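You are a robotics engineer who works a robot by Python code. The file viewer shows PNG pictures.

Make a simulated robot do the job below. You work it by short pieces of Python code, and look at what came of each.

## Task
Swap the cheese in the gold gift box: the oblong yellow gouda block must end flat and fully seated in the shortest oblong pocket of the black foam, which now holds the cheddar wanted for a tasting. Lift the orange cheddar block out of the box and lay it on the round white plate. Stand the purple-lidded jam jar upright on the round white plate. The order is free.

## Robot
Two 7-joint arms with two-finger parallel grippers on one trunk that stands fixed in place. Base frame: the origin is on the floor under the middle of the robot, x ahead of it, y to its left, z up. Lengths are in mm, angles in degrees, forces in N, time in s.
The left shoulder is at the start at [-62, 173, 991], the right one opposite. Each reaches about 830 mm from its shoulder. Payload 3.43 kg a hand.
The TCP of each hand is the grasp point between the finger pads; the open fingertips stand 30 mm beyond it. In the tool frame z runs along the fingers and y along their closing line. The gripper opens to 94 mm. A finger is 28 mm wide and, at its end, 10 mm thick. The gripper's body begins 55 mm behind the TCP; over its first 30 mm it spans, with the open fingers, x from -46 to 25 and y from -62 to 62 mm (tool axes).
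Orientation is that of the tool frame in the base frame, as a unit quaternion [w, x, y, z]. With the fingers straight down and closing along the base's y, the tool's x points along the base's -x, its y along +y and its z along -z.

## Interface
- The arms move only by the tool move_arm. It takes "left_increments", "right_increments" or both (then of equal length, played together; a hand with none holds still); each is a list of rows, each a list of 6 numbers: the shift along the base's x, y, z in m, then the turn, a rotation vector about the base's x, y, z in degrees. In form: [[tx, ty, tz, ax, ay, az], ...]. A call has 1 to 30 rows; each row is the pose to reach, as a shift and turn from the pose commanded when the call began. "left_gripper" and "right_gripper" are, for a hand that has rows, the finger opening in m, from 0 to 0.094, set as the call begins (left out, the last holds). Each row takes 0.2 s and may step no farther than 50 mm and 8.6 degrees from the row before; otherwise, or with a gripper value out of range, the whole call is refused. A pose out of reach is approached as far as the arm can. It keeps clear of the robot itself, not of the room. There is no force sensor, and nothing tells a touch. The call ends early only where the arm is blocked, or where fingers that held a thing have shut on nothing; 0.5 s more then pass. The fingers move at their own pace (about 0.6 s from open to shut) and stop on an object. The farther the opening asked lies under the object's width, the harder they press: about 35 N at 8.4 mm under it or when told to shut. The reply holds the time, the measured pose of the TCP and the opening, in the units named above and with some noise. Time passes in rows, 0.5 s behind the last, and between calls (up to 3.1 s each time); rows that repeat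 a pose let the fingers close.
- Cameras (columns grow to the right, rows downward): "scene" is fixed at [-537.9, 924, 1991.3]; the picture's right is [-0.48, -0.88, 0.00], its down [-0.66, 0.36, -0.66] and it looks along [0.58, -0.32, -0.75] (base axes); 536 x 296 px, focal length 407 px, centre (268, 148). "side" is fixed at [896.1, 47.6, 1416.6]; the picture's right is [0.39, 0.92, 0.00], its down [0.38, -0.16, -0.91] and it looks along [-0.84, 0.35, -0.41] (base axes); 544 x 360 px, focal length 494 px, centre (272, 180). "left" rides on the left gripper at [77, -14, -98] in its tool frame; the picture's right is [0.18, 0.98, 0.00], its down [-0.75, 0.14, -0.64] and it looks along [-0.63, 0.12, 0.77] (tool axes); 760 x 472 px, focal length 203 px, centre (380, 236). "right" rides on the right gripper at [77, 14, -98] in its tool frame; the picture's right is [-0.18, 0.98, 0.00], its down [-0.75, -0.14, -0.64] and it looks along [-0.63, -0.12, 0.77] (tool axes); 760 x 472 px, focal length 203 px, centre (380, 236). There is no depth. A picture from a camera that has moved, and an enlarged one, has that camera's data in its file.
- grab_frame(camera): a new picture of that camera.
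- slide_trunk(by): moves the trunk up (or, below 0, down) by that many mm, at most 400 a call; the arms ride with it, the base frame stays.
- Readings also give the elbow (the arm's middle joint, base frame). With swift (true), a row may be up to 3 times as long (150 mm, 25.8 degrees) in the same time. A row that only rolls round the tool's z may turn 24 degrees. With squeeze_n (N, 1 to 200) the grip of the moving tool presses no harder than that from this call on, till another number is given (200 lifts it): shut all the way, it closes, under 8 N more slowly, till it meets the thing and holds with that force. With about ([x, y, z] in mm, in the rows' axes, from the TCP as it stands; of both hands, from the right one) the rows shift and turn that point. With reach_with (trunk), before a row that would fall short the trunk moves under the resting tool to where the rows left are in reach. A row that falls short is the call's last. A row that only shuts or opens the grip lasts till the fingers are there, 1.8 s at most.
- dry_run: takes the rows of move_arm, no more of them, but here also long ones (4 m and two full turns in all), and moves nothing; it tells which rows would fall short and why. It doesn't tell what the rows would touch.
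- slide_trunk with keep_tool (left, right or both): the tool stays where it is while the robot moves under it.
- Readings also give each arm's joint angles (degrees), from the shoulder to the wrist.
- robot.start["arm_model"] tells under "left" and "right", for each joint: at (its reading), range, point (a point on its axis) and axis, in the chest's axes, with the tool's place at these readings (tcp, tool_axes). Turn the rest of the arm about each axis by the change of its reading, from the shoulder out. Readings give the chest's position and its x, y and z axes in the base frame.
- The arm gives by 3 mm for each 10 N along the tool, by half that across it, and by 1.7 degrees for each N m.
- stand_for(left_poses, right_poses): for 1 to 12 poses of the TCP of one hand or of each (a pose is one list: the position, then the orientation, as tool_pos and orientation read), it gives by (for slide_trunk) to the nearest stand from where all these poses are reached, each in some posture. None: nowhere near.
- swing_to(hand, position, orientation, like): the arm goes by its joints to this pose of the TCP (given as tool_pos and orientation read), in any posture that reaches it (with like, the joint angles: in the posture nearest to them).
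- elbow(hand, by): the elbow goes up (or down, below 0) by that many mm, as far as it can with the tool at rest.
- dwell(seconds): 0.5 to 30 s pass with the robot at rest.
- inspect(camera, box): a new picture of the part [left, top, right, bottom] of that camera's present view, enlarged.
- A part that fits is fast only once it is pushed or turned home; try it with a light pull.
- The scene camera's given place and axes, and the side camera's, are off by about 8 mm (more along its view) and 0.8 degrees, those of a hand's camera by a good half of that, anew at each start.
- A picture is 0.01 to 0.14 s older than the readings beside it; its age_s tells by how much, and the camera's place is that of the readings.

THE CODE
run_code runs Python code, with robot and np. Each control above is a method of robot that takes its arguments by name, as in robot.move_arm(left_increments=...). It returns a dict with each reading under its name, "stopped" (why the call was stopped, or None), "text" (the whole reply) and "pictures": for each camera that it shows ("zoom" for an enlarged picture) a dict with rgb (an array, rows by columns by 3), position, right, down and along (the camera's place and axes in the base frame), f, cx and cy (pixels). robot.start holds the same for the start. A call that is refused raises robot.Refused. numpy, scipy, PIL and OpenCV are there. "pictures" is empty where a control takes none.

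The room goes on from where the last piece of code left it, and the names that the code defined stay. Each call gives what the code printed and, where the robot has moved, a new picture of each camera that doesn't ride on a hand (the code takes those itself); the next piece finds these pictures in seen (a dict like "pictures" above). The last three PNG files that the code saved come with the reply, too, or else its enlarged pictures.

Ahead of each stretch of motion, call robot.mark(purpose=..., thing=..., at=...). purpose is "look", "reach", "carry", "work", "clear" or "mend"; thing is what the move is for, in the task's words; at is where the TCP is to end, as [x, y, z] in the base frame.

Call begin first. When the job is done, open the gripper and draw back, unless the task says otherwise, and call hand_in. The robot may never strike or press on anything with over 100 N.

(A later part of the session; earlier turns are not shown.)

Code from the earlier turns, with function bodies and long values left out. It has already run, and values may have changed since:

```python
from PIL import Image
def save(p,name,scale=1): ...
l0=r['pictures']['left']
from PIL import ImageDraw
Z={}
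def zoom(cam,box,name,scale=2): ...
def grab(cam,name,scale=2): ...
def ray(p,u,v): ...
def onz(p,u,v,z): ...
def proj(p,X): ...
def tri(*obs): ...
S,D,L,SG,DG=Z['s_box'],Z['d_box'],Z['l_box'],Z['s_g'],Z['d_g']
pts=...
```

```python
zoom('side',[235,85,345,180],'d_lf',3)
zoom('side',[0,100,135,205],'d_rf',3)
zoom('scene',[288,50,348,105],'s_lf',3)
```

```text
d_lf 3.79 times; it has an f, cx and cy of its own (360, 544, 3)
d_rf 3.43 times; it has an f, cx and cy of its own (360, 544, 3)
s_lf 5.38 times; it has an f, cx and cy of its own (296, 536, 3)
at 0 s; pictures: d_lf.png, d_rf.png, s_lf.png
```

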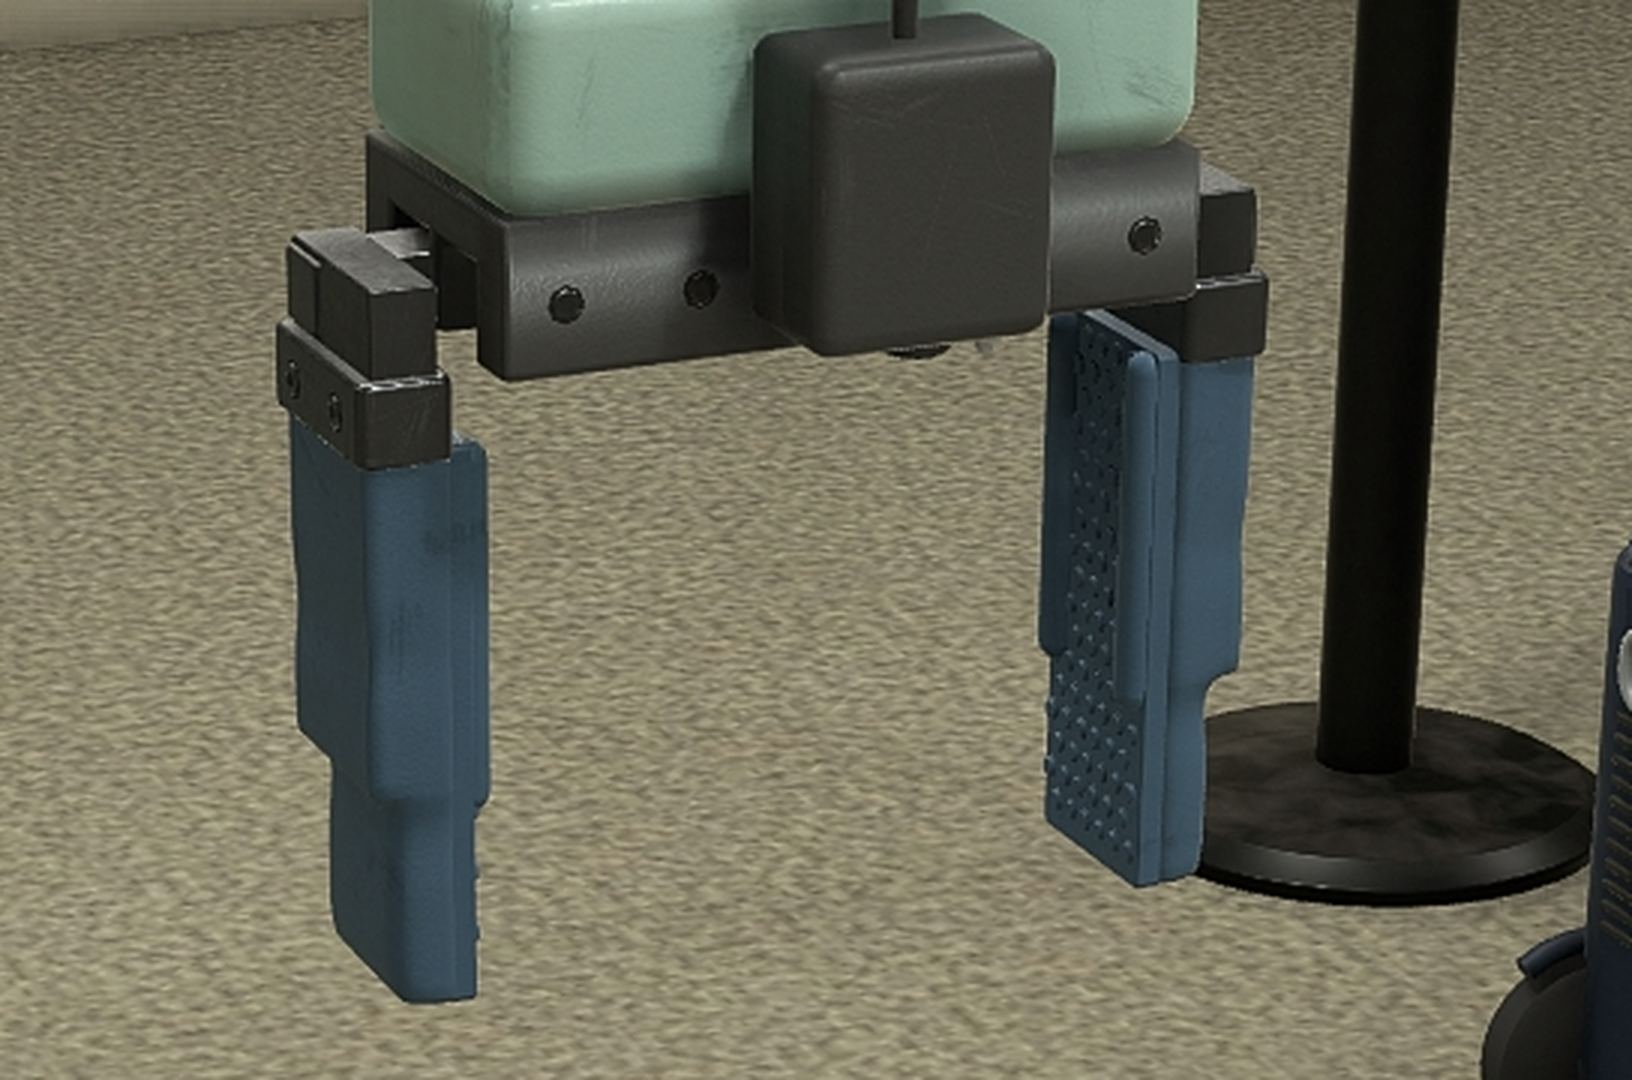

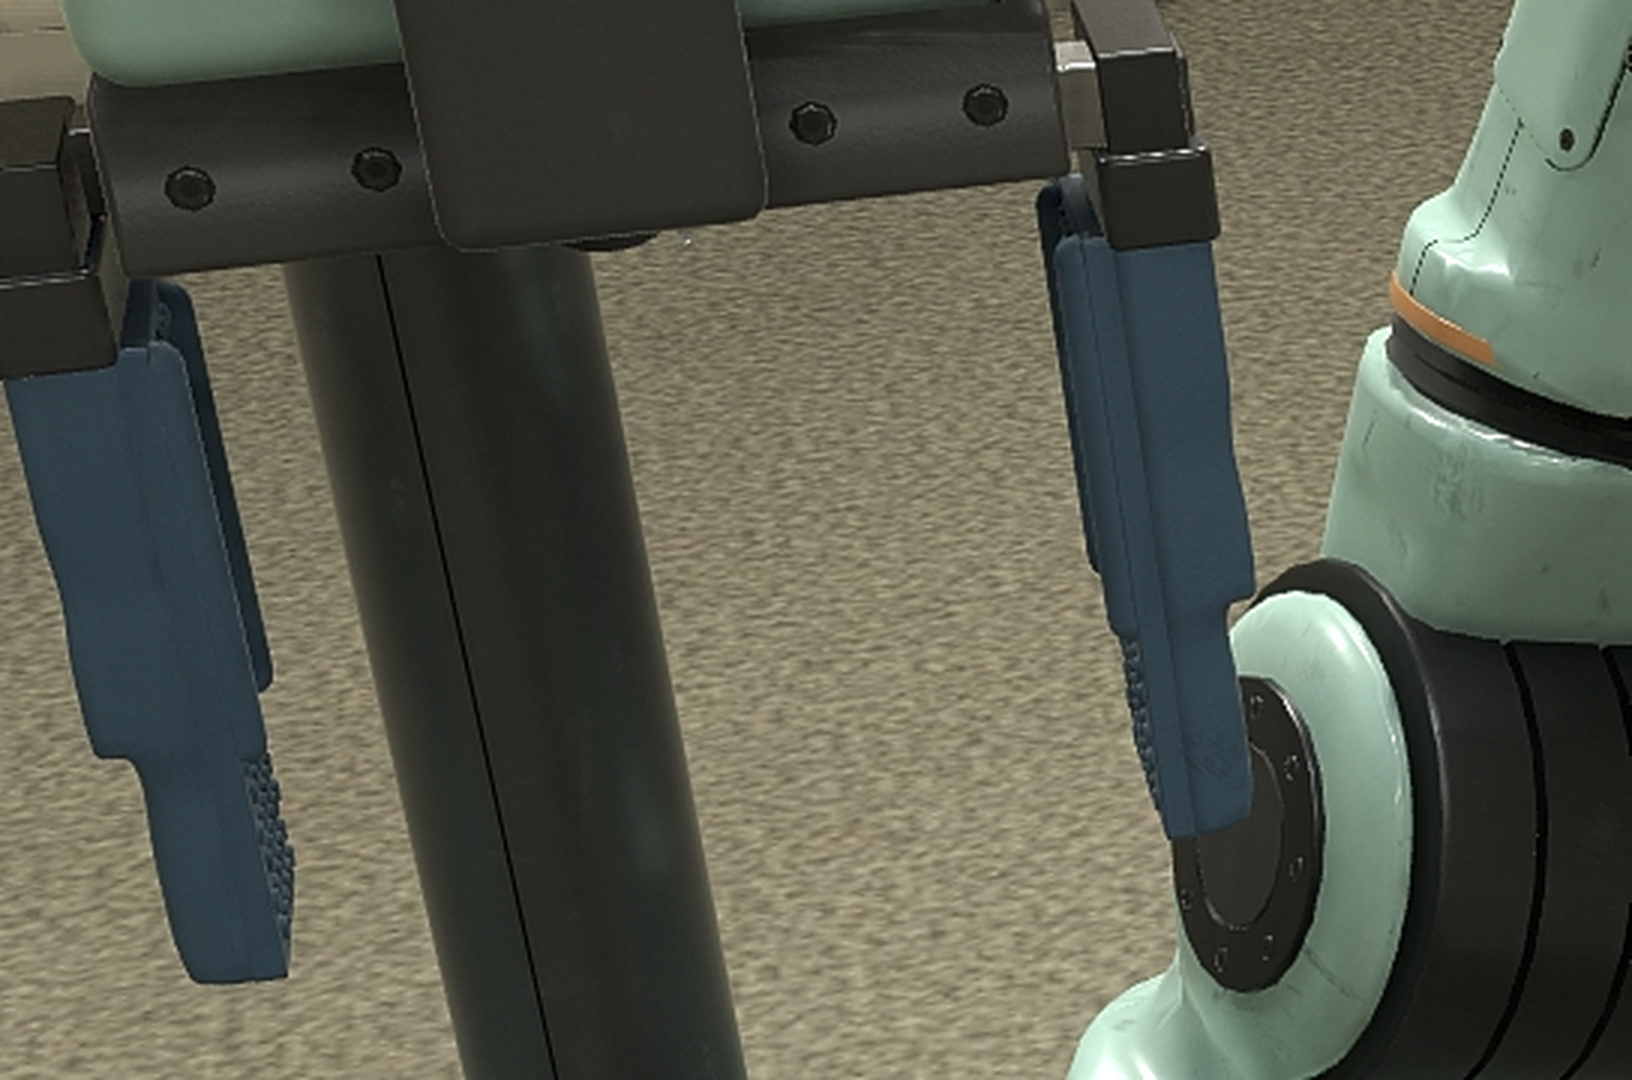

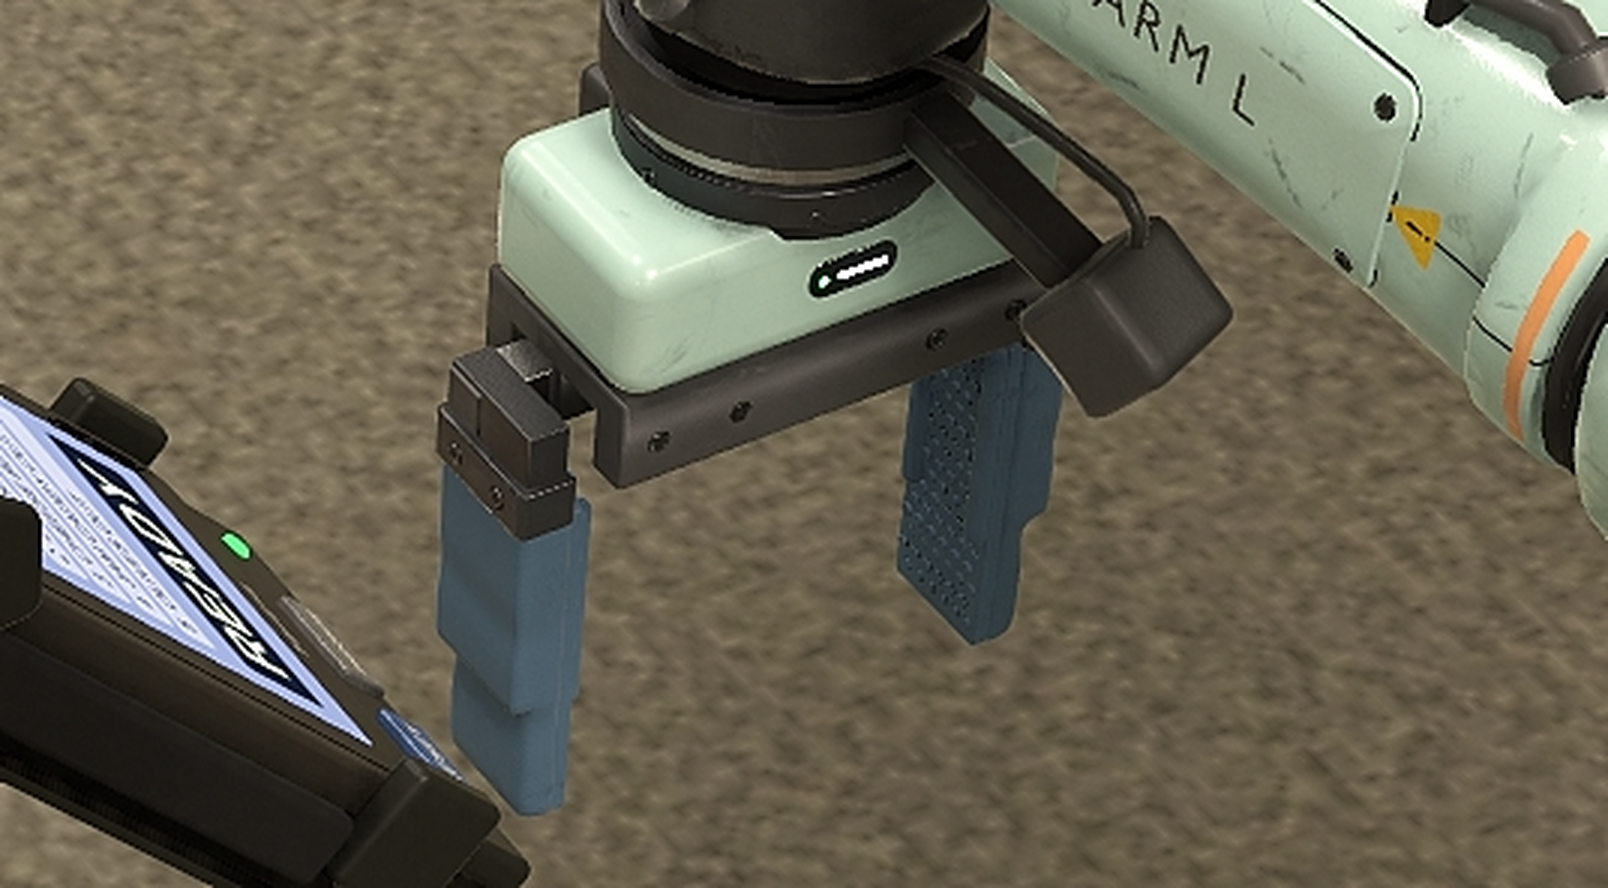

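```python
zoom('scene',[358,8,418,60],'s_rf',3)
zoom('left',[260,160,510,290],'l_f',2)
zoom('right',[590,70,760,270],'r_box',2)
```

```text
s_rf 5.69 times; it has an f, cx and cy of its own (296, 536, 3)
l_f 3.04 times; it has an f, cx and cy of its own (472, 760, 3)
r_box 2.36 times; it has an f, cx and cy of its own (472, 760, 3)
at 0 s; pictures: s_rf.png, l_f.png, r_box.png
```

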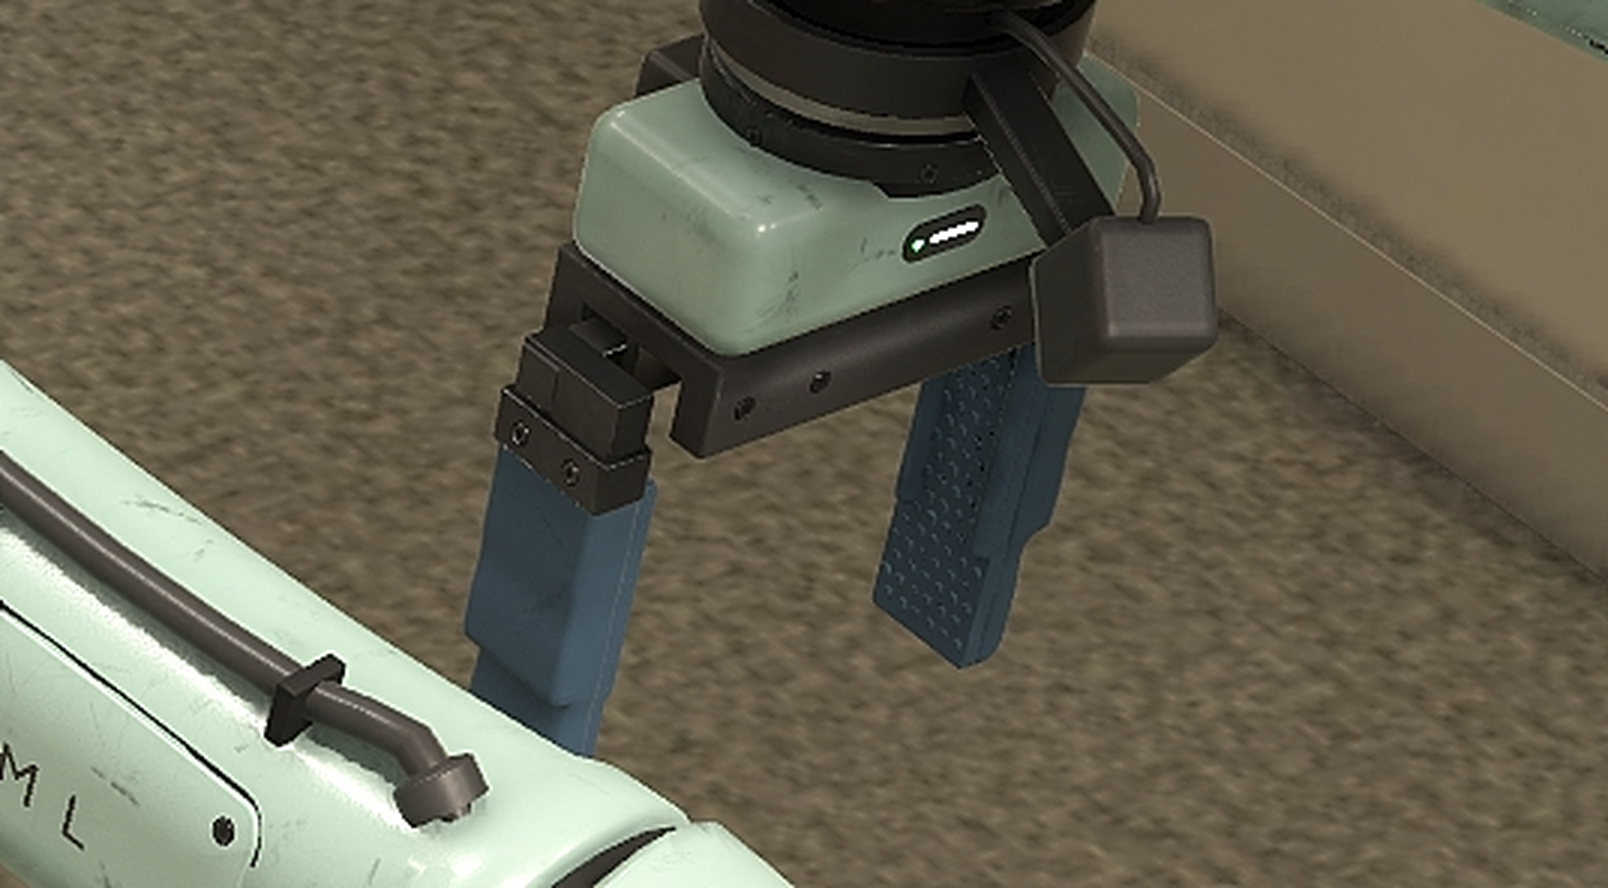

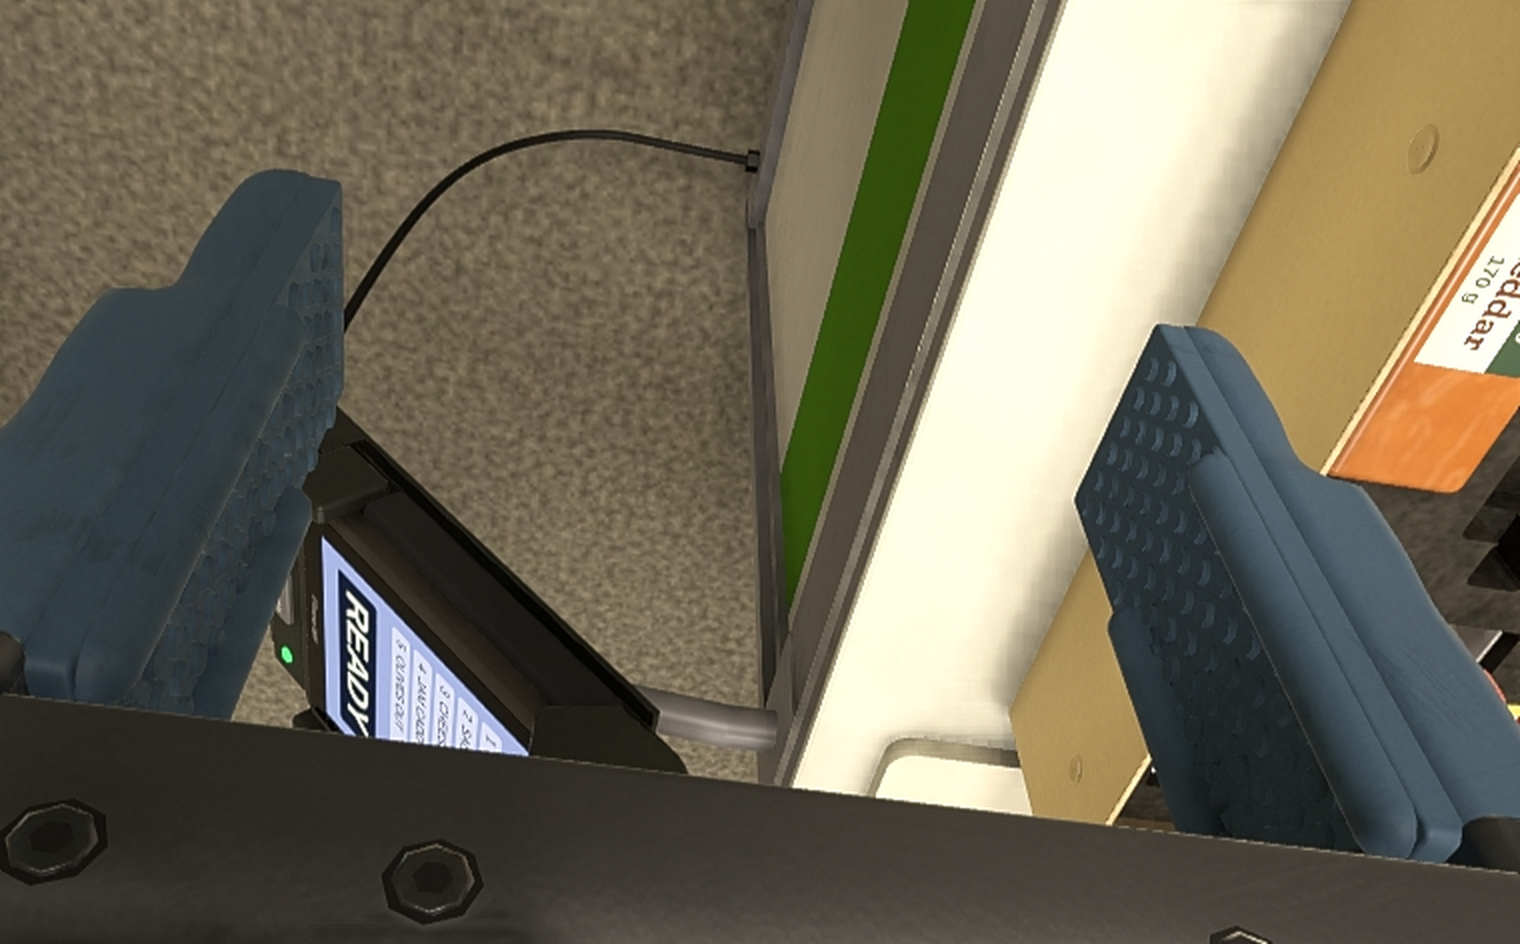

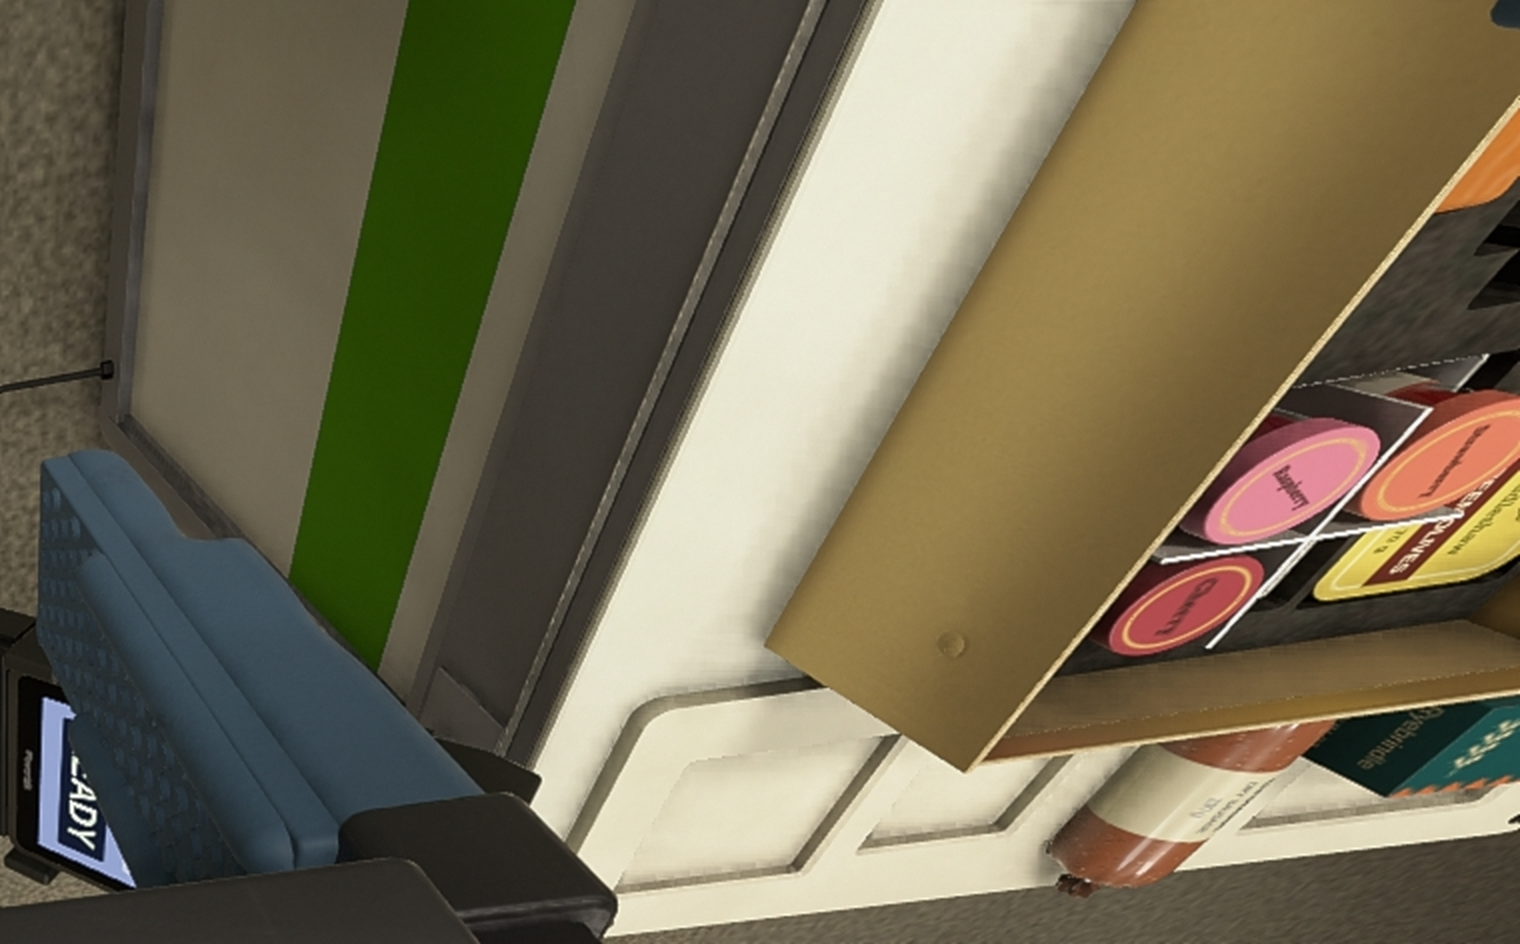

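```python
from scipy.spatial.transform import Rotation as Rot
from scipy.optimize import least_squares
l0['S']=2; Z['l0']=l0
def camname(n): return {'s':'scene','d':'side','l':'left','r':'right'}[n[0]]
def q2R(q): return Rot.from_quat([q[1],q[2],q[3],q[0]]).as_matrix()
R0=q2R([0,0,1,0])
PL0=(np.array([259.2,342.9,1153.9]),R0); PR0=(np.array([294.3,39.9,1190.5]),R0)
# tool obs: (pic, pose, kind, sx, sy, u, v, gap)
TO=[]
def T(pic,pose,lst,gap=94):
    for k,sx,sy,u,v in lst: TO.append((pic,pose,k,sx,sy,u,v,gap))
T('d_lf',PL0,[('t',-1,-1,476,996),('t',-1,1,1135,886),('t',1,1,1045,818),('a',-1,-1,566,303),('b',-1,-1,701,289),('a',-1,1,1144,235)])
T('d_rf',PR0,[('t',-1,-1,287,976),('t',-1,1,1170,838),('a',-1,-1,190,188),('b',-1,-1,376,169),('b',-1,1,813,123),('a',-1,1,985,105)])
T('s_lf',PL0,[('t',1,1,563,806),('t',1,-1,973,645),('t',-1,-1,897,570),('a',1,1,658,441),('b',1,1,740,411),('b',1,-1,936,339),('a',1,-1,1015,310)])
T('s_rf',PR0,[('t',1,-1,962,668),('t',-1,-1,874,600),('a',1,1,744,407),('b',1,1,819,381),('b',1,-1,1001,317)])
T('l_f',PL0,[('t',1,-1,341,181),('t',-1,-1,343,388),('t',1,1,1157,324),('t',-1,1,1075,499),('a',1,-1,53,838),('b',1,-1,432,879)])
T('l0',PL0,[('b',1,1,932,611),('a',1,1,1031,621)])
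T('r0',PR0,[('t',1,-1,606,388),('t',-1,-1,636,452),('t',1,1,893,338),('t',-1,1,892,410),('a',1,-1,446,622),('b',1,-1,560,609),('b',1,1,876,574),('a',1,1,1022,557)])
OB={
'ch_gP':[('s_box',948,630),('d_box',692,548),('l_box',696,347)],
'ch_gy':[('s_box',842,465),('d_box',949,742),('l_box',566,538)],
'ch_mP':[('s_box',1006,608),('d_box',616,567),('l_box',646,337)],
'ch_my':[('s_box',897,443),('d_box',871,763),('l_box',518,531)],
'ch_wC':[('s_box',1097,571),('l_box',562,322)],
'ch_wr':[('s_box',985,406),('l_box',441,519)],
'bt1':[('s_box',1331,553),('d_box',120,279),('l_box',644,132),('d_g',1255,361)],
'bb1':[('s_box',1338,843),('d_box',64,852),('l_box',428,8),('d_g',1195,965),('s_g',594,188),('l_j',428,884)],
'bb2':[('s_p',744,108),('l_box',1188,170)],
'bt4':[('s_far',881,42),('r_box',967,772)],
'jar':[('s_box',1537,748),('s_g',742,118),('d_g',905,641),('l_j',446,747)],
'g_gP':[('s_g',675,646),('d_g',988,225)],
'g_gy':[('s_g',845,557),('d_g',710,293)],
'g_mP':[('s_g',699,683),('d_g',946,192)],
'g_my':[('s_g',871,592),('d_g',667,257)],
'g_wG':[('s_g',743,746),('d_g',877,137)],
'g_wa':[('s_g',916,652),('d_g',601,199)],
'cross':[('s_far',722,360),('r_box',1309,540)],
'cherry':[('s_far',765,277),('r_box',1187,606)],
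'rasp':[('s_far',836,382),('r_box',1290,484)],
'mag1':[('d_box',270,615),('l_box',450,281),('d_g',1415,715)],
'mag2':[('l_f',1076,769),('r_box',951,644)],
}
EQZ=[['ch_gP','ch_gy','ch_mP','ch_my','ch_wC','ch_wr'],['g_gP','g_gy','g_mP','g_my','g_wG','g_wa'],['bb1','bb2'],['bt1','bt4'],['cherry','rasp']]
EQXY=[['bt1','bb1']]
CN=['scene','side','left','right']
CC={c:np.zeros(6) for c in CN}
def cam(n,cc=None):
    p=Z[n]; c=(cc or CC)[camname(n)]
    A=np.array([p['right'],p['down'],p['along']]).T
    A2=A@Rot.from_rotvec(np.radians(c[3:])).as_matrix()
    return dict(position=np.array(p['position'])+A@c[:3],right=A2[:,0],down=A2[:,1],along=A2[:,2],f=p['f'],cx=p['cx'],cy=p['cy'],S=p['S'])
def toolpt(k,sx,sy,tp,gap):
    w,g,zt,xs,a,b,zs=tp
    if k=='t': return np.array([sx*w,sy*(g+(gap-94)/2),zt])
    return np.array([sx*xs,sy*(a if k=='a' else b),zs])
tp0=np.array([13.5,48,30,25,45,25,-68.]); tps=np.array([1,1,0.5,2,5,5,8])
PT={}
def BA(verbose=True):
    global CC,TP
    names=list(OB)
    X0=np.array([tri(*[(cam(n),u,v) for n,u,v in OB[k]])[0] for k in names])
    x0=np.concatenate([np.concatenate([CC[c] for c in CN]),tp0,X0.ravel()])
    def res(x,lab=False):
        cc={c:x[6*i:6*i+6] for i,c in enumerate(CN)}; tp=x[24:31]; X=dict(zip(names,x[31:].reshape(-1,3)))
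        cs={}
        def C(n):
            if n not in cs: cs[n]=cam(n,cc)
            return cs[n]
        r=[];labs=[]
        def add(n,P,u,v,l,smm=0.3):
            c=C(n); dist=abs((P-c['position'])@c['along']); k=c['f']*c['S']/dist
            sig=np.hypot(2.0,smm*k); e=(proj(c,P)-[u,v]); r.extend(e/sig); labs.append((l,n,(e/k).round(1),round(float(np.linalg.norm(e/sig)),1)))
        for n,pose,k,sx,sy,u,v,gap in TO: add(n,pose[0]+pose[1]@toolpt(k,sx,sy,tp,gap),u,v,(k,sx,sy),0.4)
        for k in names:
            for n,u,v in OB[k]: add(n,X[k],u,v,k)
        for g in EQZ:
            zs=np.array([X[k][2] for k in g if k in X]); r.extend((zs-zs.mean())/0.3)
        for a,b in EQXY: r.extend((X[a]-X[b])[:2]/0.7)
        for c in CN:
            s=1 if c in('scene','side') else 0.55
            r.extend(cc[c]/(s*np.array([6,6,10,.6,.6,.6])))
        r.extend((tp-tp0)/tps)
        return labs if lab else np.array(r)
    s=least_squares(res,x0,loss='soft_l1',f_scale=1.5)
    x=s.x; CC={c:x[6*i:6*i+6] for i,c in enumerate(CN)}; TP=x[24:31]
    cov=np.linalg.inv(s.jac.T@s.jac); sd=np.sqrt(np.diag(cov))
    for i,k in enumerate(names): PT[k]=x[31+3*i:34+3*i]
    if verbose:
        for c in CN: print(c,CC[c].round(2))
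        print('tool',TP.round(1))
        for i,k in enumerate(names): print(k,PT[k].round(1),sd[31+3*i:34+3*i].round(1))
    print('cost',s.cost,[l for l in res(x,True) if l[3]>2])
np.set_printoptions(suppress=True)
BA()
```

```text
scene [-3.51  7.85 -9.69 -0.37 -0.68  0.55]
side [ 3.36  3.12  6.15 -0.04  0.03  0.01]
left [-2.7   0.92 -3.85  0.04  0.23  0.18]
right [2.11 2.57 5.08 0.21 0.25 0.29]
tool [ 13.6  48.   30.   24.3  39.5  21.7 -64.1]
ch_gP [282.5 609.2 928.9] [0.8 0.8 0.8]
ch_gy [340.  609.5 929. ] [0.7 0.8 0.8]
ch_mP [282.3 594.9 928.9] [0.7 0.8 0.8]
ch_my [340.2 595.1 929. ] [0.7 0.8 0.8]
ch_wC [282.3 571.2 928.9] [0.8 0.8 0.8]
ch_wr [340.6 571.7 929. ] [0.8 0.8 0.8]
bt1 [231.6 536.1 965.5] [0.7 0.6 0.8]
bb1 [231.5 536.3 860.5] [0.7 0.6 1. ]
bb2 [230.1 770.2 860.5] [1.1 1.2 1. ]
bt4 [584.5 538.4 965.5] [1.6 1.2 0.9]
jar [200.1 500.5 908.6] [0.7 0.6 0.9]
g_gP [ 56.8 604.1 887.9] [1.  0.7 1.2]
g_gy [ 59.3 546.7 887.8] [0.9 0.7 1.2]
g_mP [ 42.9 604.  887.9] [1.  0.7 1.2]
g_my [ 45.2 546.1 887.9] [0.9 0.7 1.2]
g_wG [ 19.3 603.5 887.9] [1.  0.7 1.3]
g_wa [ 21.7 545.5 888. ] [1.  0.7 1.2]
cross [502.3 630.  943.1] [1.7 1.3 1.3]
cherry [527.3 605.  943.7] [1.7 1.2 1.2]
rasp [475.5 604.2 943.6] [1.6 1.2 1.2]
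mag1 [277.1 535.8 931.8] [0.7 0.7 0.9]
mag2 [540.  537.6 931.6] [3.1 2.5 2.6]
cost 16.875091055855467 []
at 0 s; pictures: none, as the robot has not moved
```

```python
import cv2
def T3(*o): return tri(*[(cam(n),u,v) for n,u,v in o])
print('mid pocket far corner y+',T3(('s_box',453,414),('l_box',632,733)))
print('mid pocket far corner y-',T3(('s_box',638,341),('l_box',492,714),('d_box',1418,1012)))
print('mid pocket near corner y-',T3(('l_box',812,272),('d_box',716,495)))
print('mid pocket near corner y+',T3(('l_box',982,301),('d_box',960,434)))
print('big pocket far y-',T3(('s_box',296,311),('l_box',595,849)))
print('ch pocket far y+',T3(('s_box',722,366),('d_box',1235,968)))
def ortho(n,z,x0,x1,y0,y1,k=6,grid=10,gain=1,gamma=1):
    # picture: columns = +x, rows = -y (top is y1)
    c=cam(n); xs=x0+(np.arange(int((x1-x0)*k))+.5)/k; ys=y1-(np.arange(int((y1-y0)*k))+.5)/k
    X,Y=np.meshgrid(xs,ys); d=np.stack([X,Y,np.full_like(X,z)],-1)-c['position']
    zz=d@c['along']; u=c['cx']+c['f']*(d@c['right'])/zz-.5; v=c['cy']+c['f']*(d@c['down'])/zz-.5
    im=cv2.remap(np.asarray(Z[n]['rgb']).astype(np.uint8),u.astype(np.float32),v.astype(np.float32),cv2.INTER_CUBIC)
    im=(np.clip((im/255.)**gamma*gain,0,1)*255).astype(np.uint8)
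    I=Image.fromarray(im); dr=ImageDraw.Draw(I)
    for x in range(int(np.ceil(x0/grid)*grid),int(x1),grid):
        dr.text(((x-x0)*k-8,2),str(x),fill=(0,255,255))
        for y in range(int(np.ceil(y0/grid)*grid),int(y1),grid):
            a,b=(x-x0)*k,(y1-y)*k; dr.line([a-3,b,a+3,b],fill=(0,200,255)); dr.line([a,b-3,a,b+3],fill=(0,200,255))
    for y in range(int(np.ceil(y0/grid)*grid),int(y1),grid): dr.text((2,(y1-y)*k-5),str(y),fill=(0,255,255))
    return I
def tile(ims,name,cols=2):
    w=max(i.width for i in ims);h=max(i.height for i in ims);rows=-(-len(ims)//cols)
    I=Image.new('RGB',(w*cols,h*rows))
    for j,i in enumerate(ims): I.paste(i,((j%cols)*w,(j//cols)*h))
    I.save(name)
tile([ortho(n,927,260,410,550,640,6,gamma=.7) for n in('s_box','l_box','d_box')],'o1.png')
tile([ortho(n,886,-10,90,480,630,6) for n in('s_g','d_g')],'o2.png')
zoom('side',[385,180,470,230],'d_p',3)
zoom('left',[610,0,760,170],'l_p',2)
tile([ortho(n,880,-30,250,680,960,2.5,20) for n in('s_p','d_p','l_p')],'o3.png')
Image.open('o1.png').save('o1.png');Image.open('o2.png').save('o2.png')
```

```text
mid pocket far corner y+ (array([406.8, 681.3, 921.5]), [0.1, 0.1])
mid pocket far corner y- (array([408.1, 633. , 920.7]), [0.5, 0.1, 0.4])
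mid pocket near corner y- (array([261.5, 631.3, 921.2]), [0.3, 0.3])
mid pocket near corner y+ (array([260.5, 680.5, 920.3]), [0.5, 0.5])
big pocket far y- (array([456.7, 701.6, 921.7]), [0.0, 0.0])
ch pocket far y+ (array([390.3, 618.1, 920.4]), [0.2, 0.2])
d_p 6.40 times; it has an f, cx and cy of its own (360, 544, 3)
l_p 2.78 times; it has an f, cx and cy of its own (472, 760, 3)
at 0 s; pictures: o3.png, o1.png, o2.png
```

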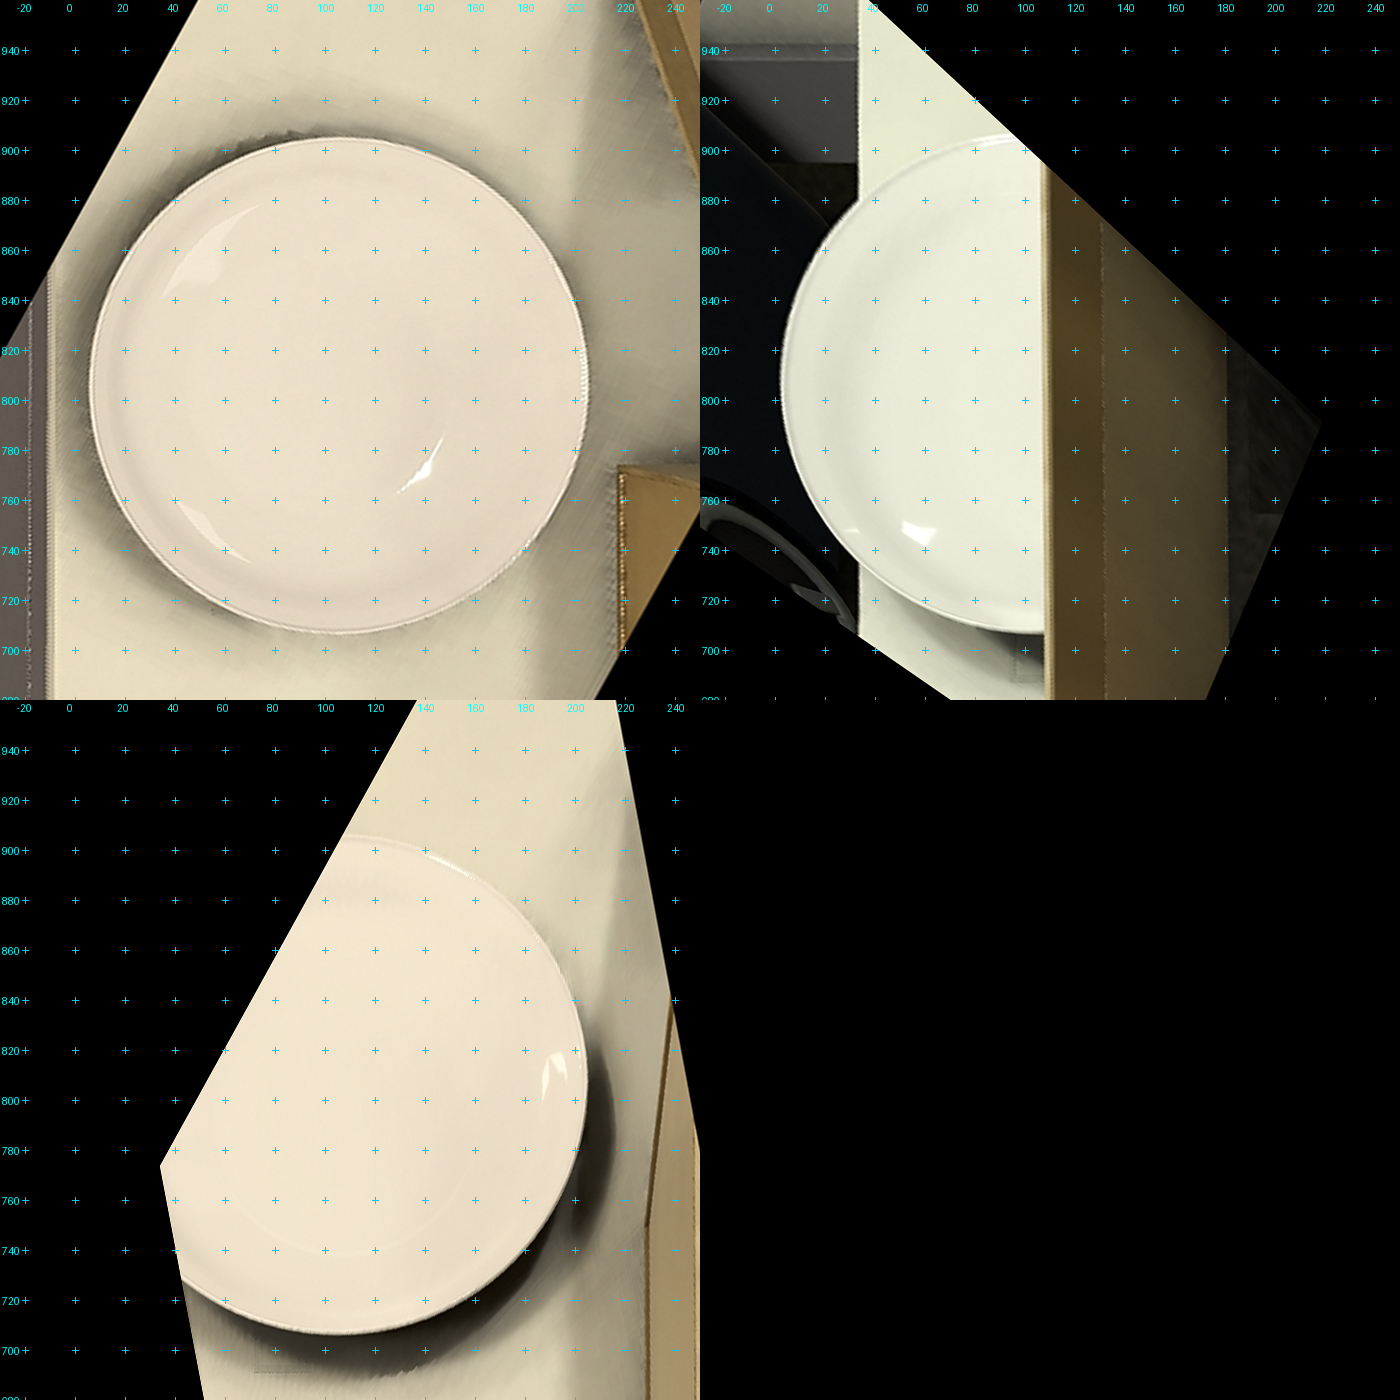

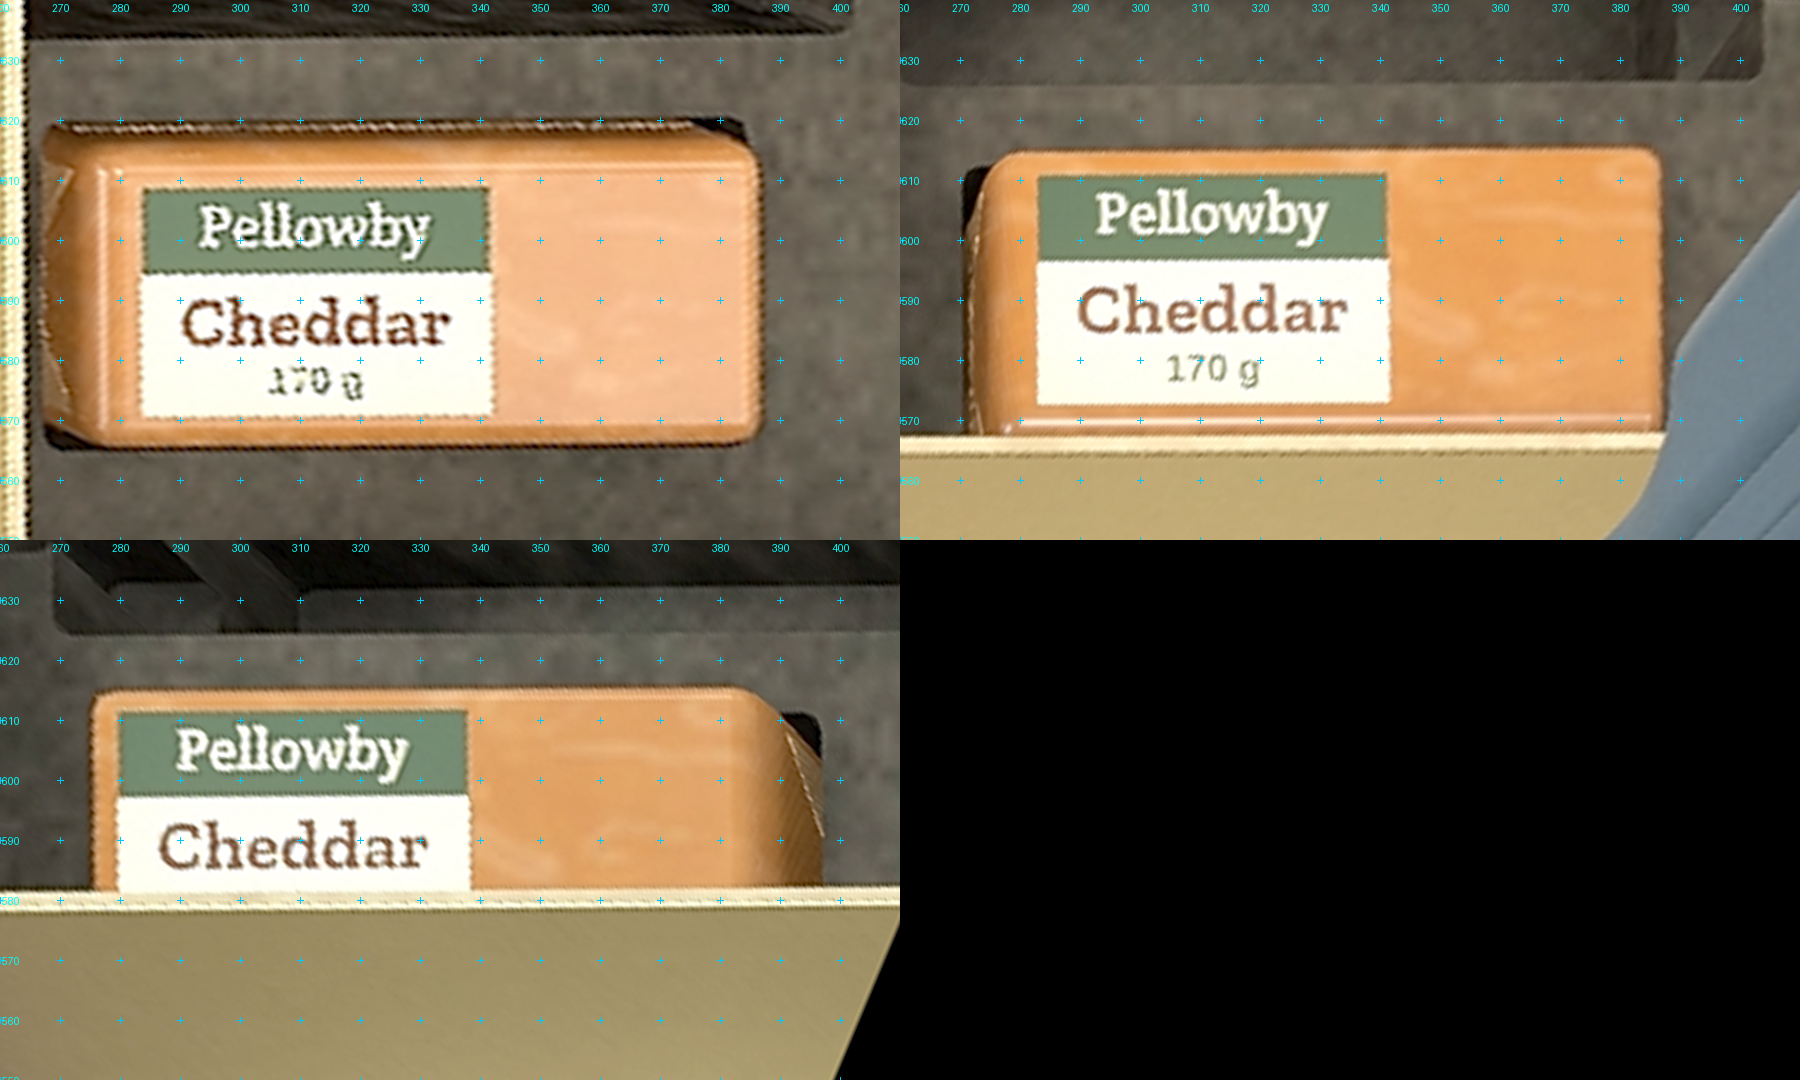

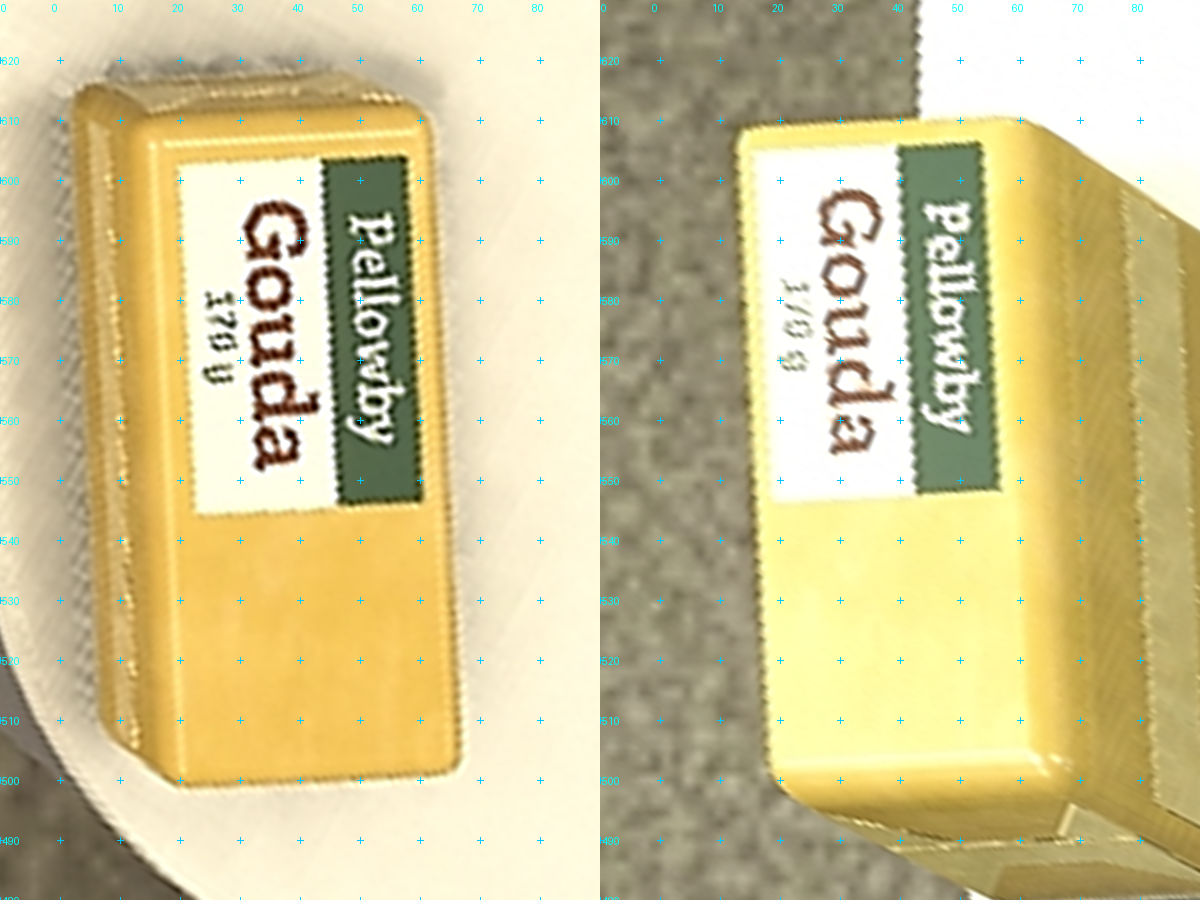

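```python
def Rt(yaw,tilt=0,roll=0):
    # yaw about z; tilt: fingers lean outward (toward the yawed +x); roll: fingers lean toward the yawed +y
    return (Rot.from_euler('z',yaw,degrees=True)*Rot.from_euler('y',-tilt,degrees=True)*Rot.from_euler('x',roll,degrees=True)).as_matrix()@R0
def R2q(R):
    q=Rot.from_matrix(R).as_quat(); return [float(q[3]),float(q[0]),float(q[1]),float(q[2])]
def pose7(p,R): return [float(a) for a in p]+R2q(R)
print(Rt(90,20)[:,2])
for nm,p,R in [('ched',[331,590,951],Rt(0)),('ched up',[331,590,1040],Rt(0)),('gouda',[40,555,911],Rt(92)),('jar',[200,500,915],Rt(45)),('plate0',[105,806,917],Rt(75)),('plate0 near',[95,770,917],Rt(75)),('plate10',[105,806,917],Rt(75,10)),('plate20',[105,806,917],Rt(75,20))]:
    try:
        r=robot.stand_for(left_poses=[pose7(p,R)]); print(nm,r['text'])
        row=list((np.array(p)-PL0[0])/1000)+list(Rot.from_matrix(R@R0.T).as_rotvec(degrees=True))
        r=robot.dry_run(left_increments=[[float(a) for a in row]]); print('   ',r['text'])
    except robot.Refused as e: print(nm,'refused',e)
def enh(n,name,lo,hi,scale=2):
    g=np.asarray(Z[n]['rgb']).astype(np.float32).mean(2); g=cv2.GaussianBlur(g,(0,0),1.0)
    im=Image.fromarray((np.clip((g-lo)/(hi-lo),0,1)*255).astype(np.uint8)); im.resize((im.width*scale,im.height*scale),Image.BICUBIC).save(name)
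enh('l_p','e1.png',205,235); enh('s_p','e2.png',200,230,3); enh('d_p','e3.png',205,240,2)
```

```text
[ 0.          0.34202014 -0.93969262]
ched by: None
    every row is in reach
ched up by: None
    every row is in reach
gouda by: 0.0
    every row is in reach
jar by: 0.0
    every row is in reach
plate0 by: None
    left hand would fall short: row 1 (row 1: the arm is stretched; short by 65.0 mm and 9.0 degrees; no clear posture reaches the last pose from here; it does with the tool turned by [29.0, -8.0, 0.0] degrees about the base axes; with reach_with the robot looks for a place from which the rows are in reach)
plate0 near by: None
    left hand would fall short: row 1 (row 1: the arm is stretched; short by 8.0 mm and 1.0 degrees; the last pose is in reach with the trunk moved by 50.0 mm; with reach_with the robot looks for a place from which the rows are in reach)
plate10 by: None
    left hand would fall short: row 1 (row 1: the arm is stretched; short by 10.0 mm and 1.0 degrees; the last pose is in reach with the trunk moved by 50.0 mm; with reach_with the robot looks for a place from which the rows are in reach)
plate20 by: None
    every row is in reach
at 0 s; pictures: scene, side, e1.png, e2.png, e3.png
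```

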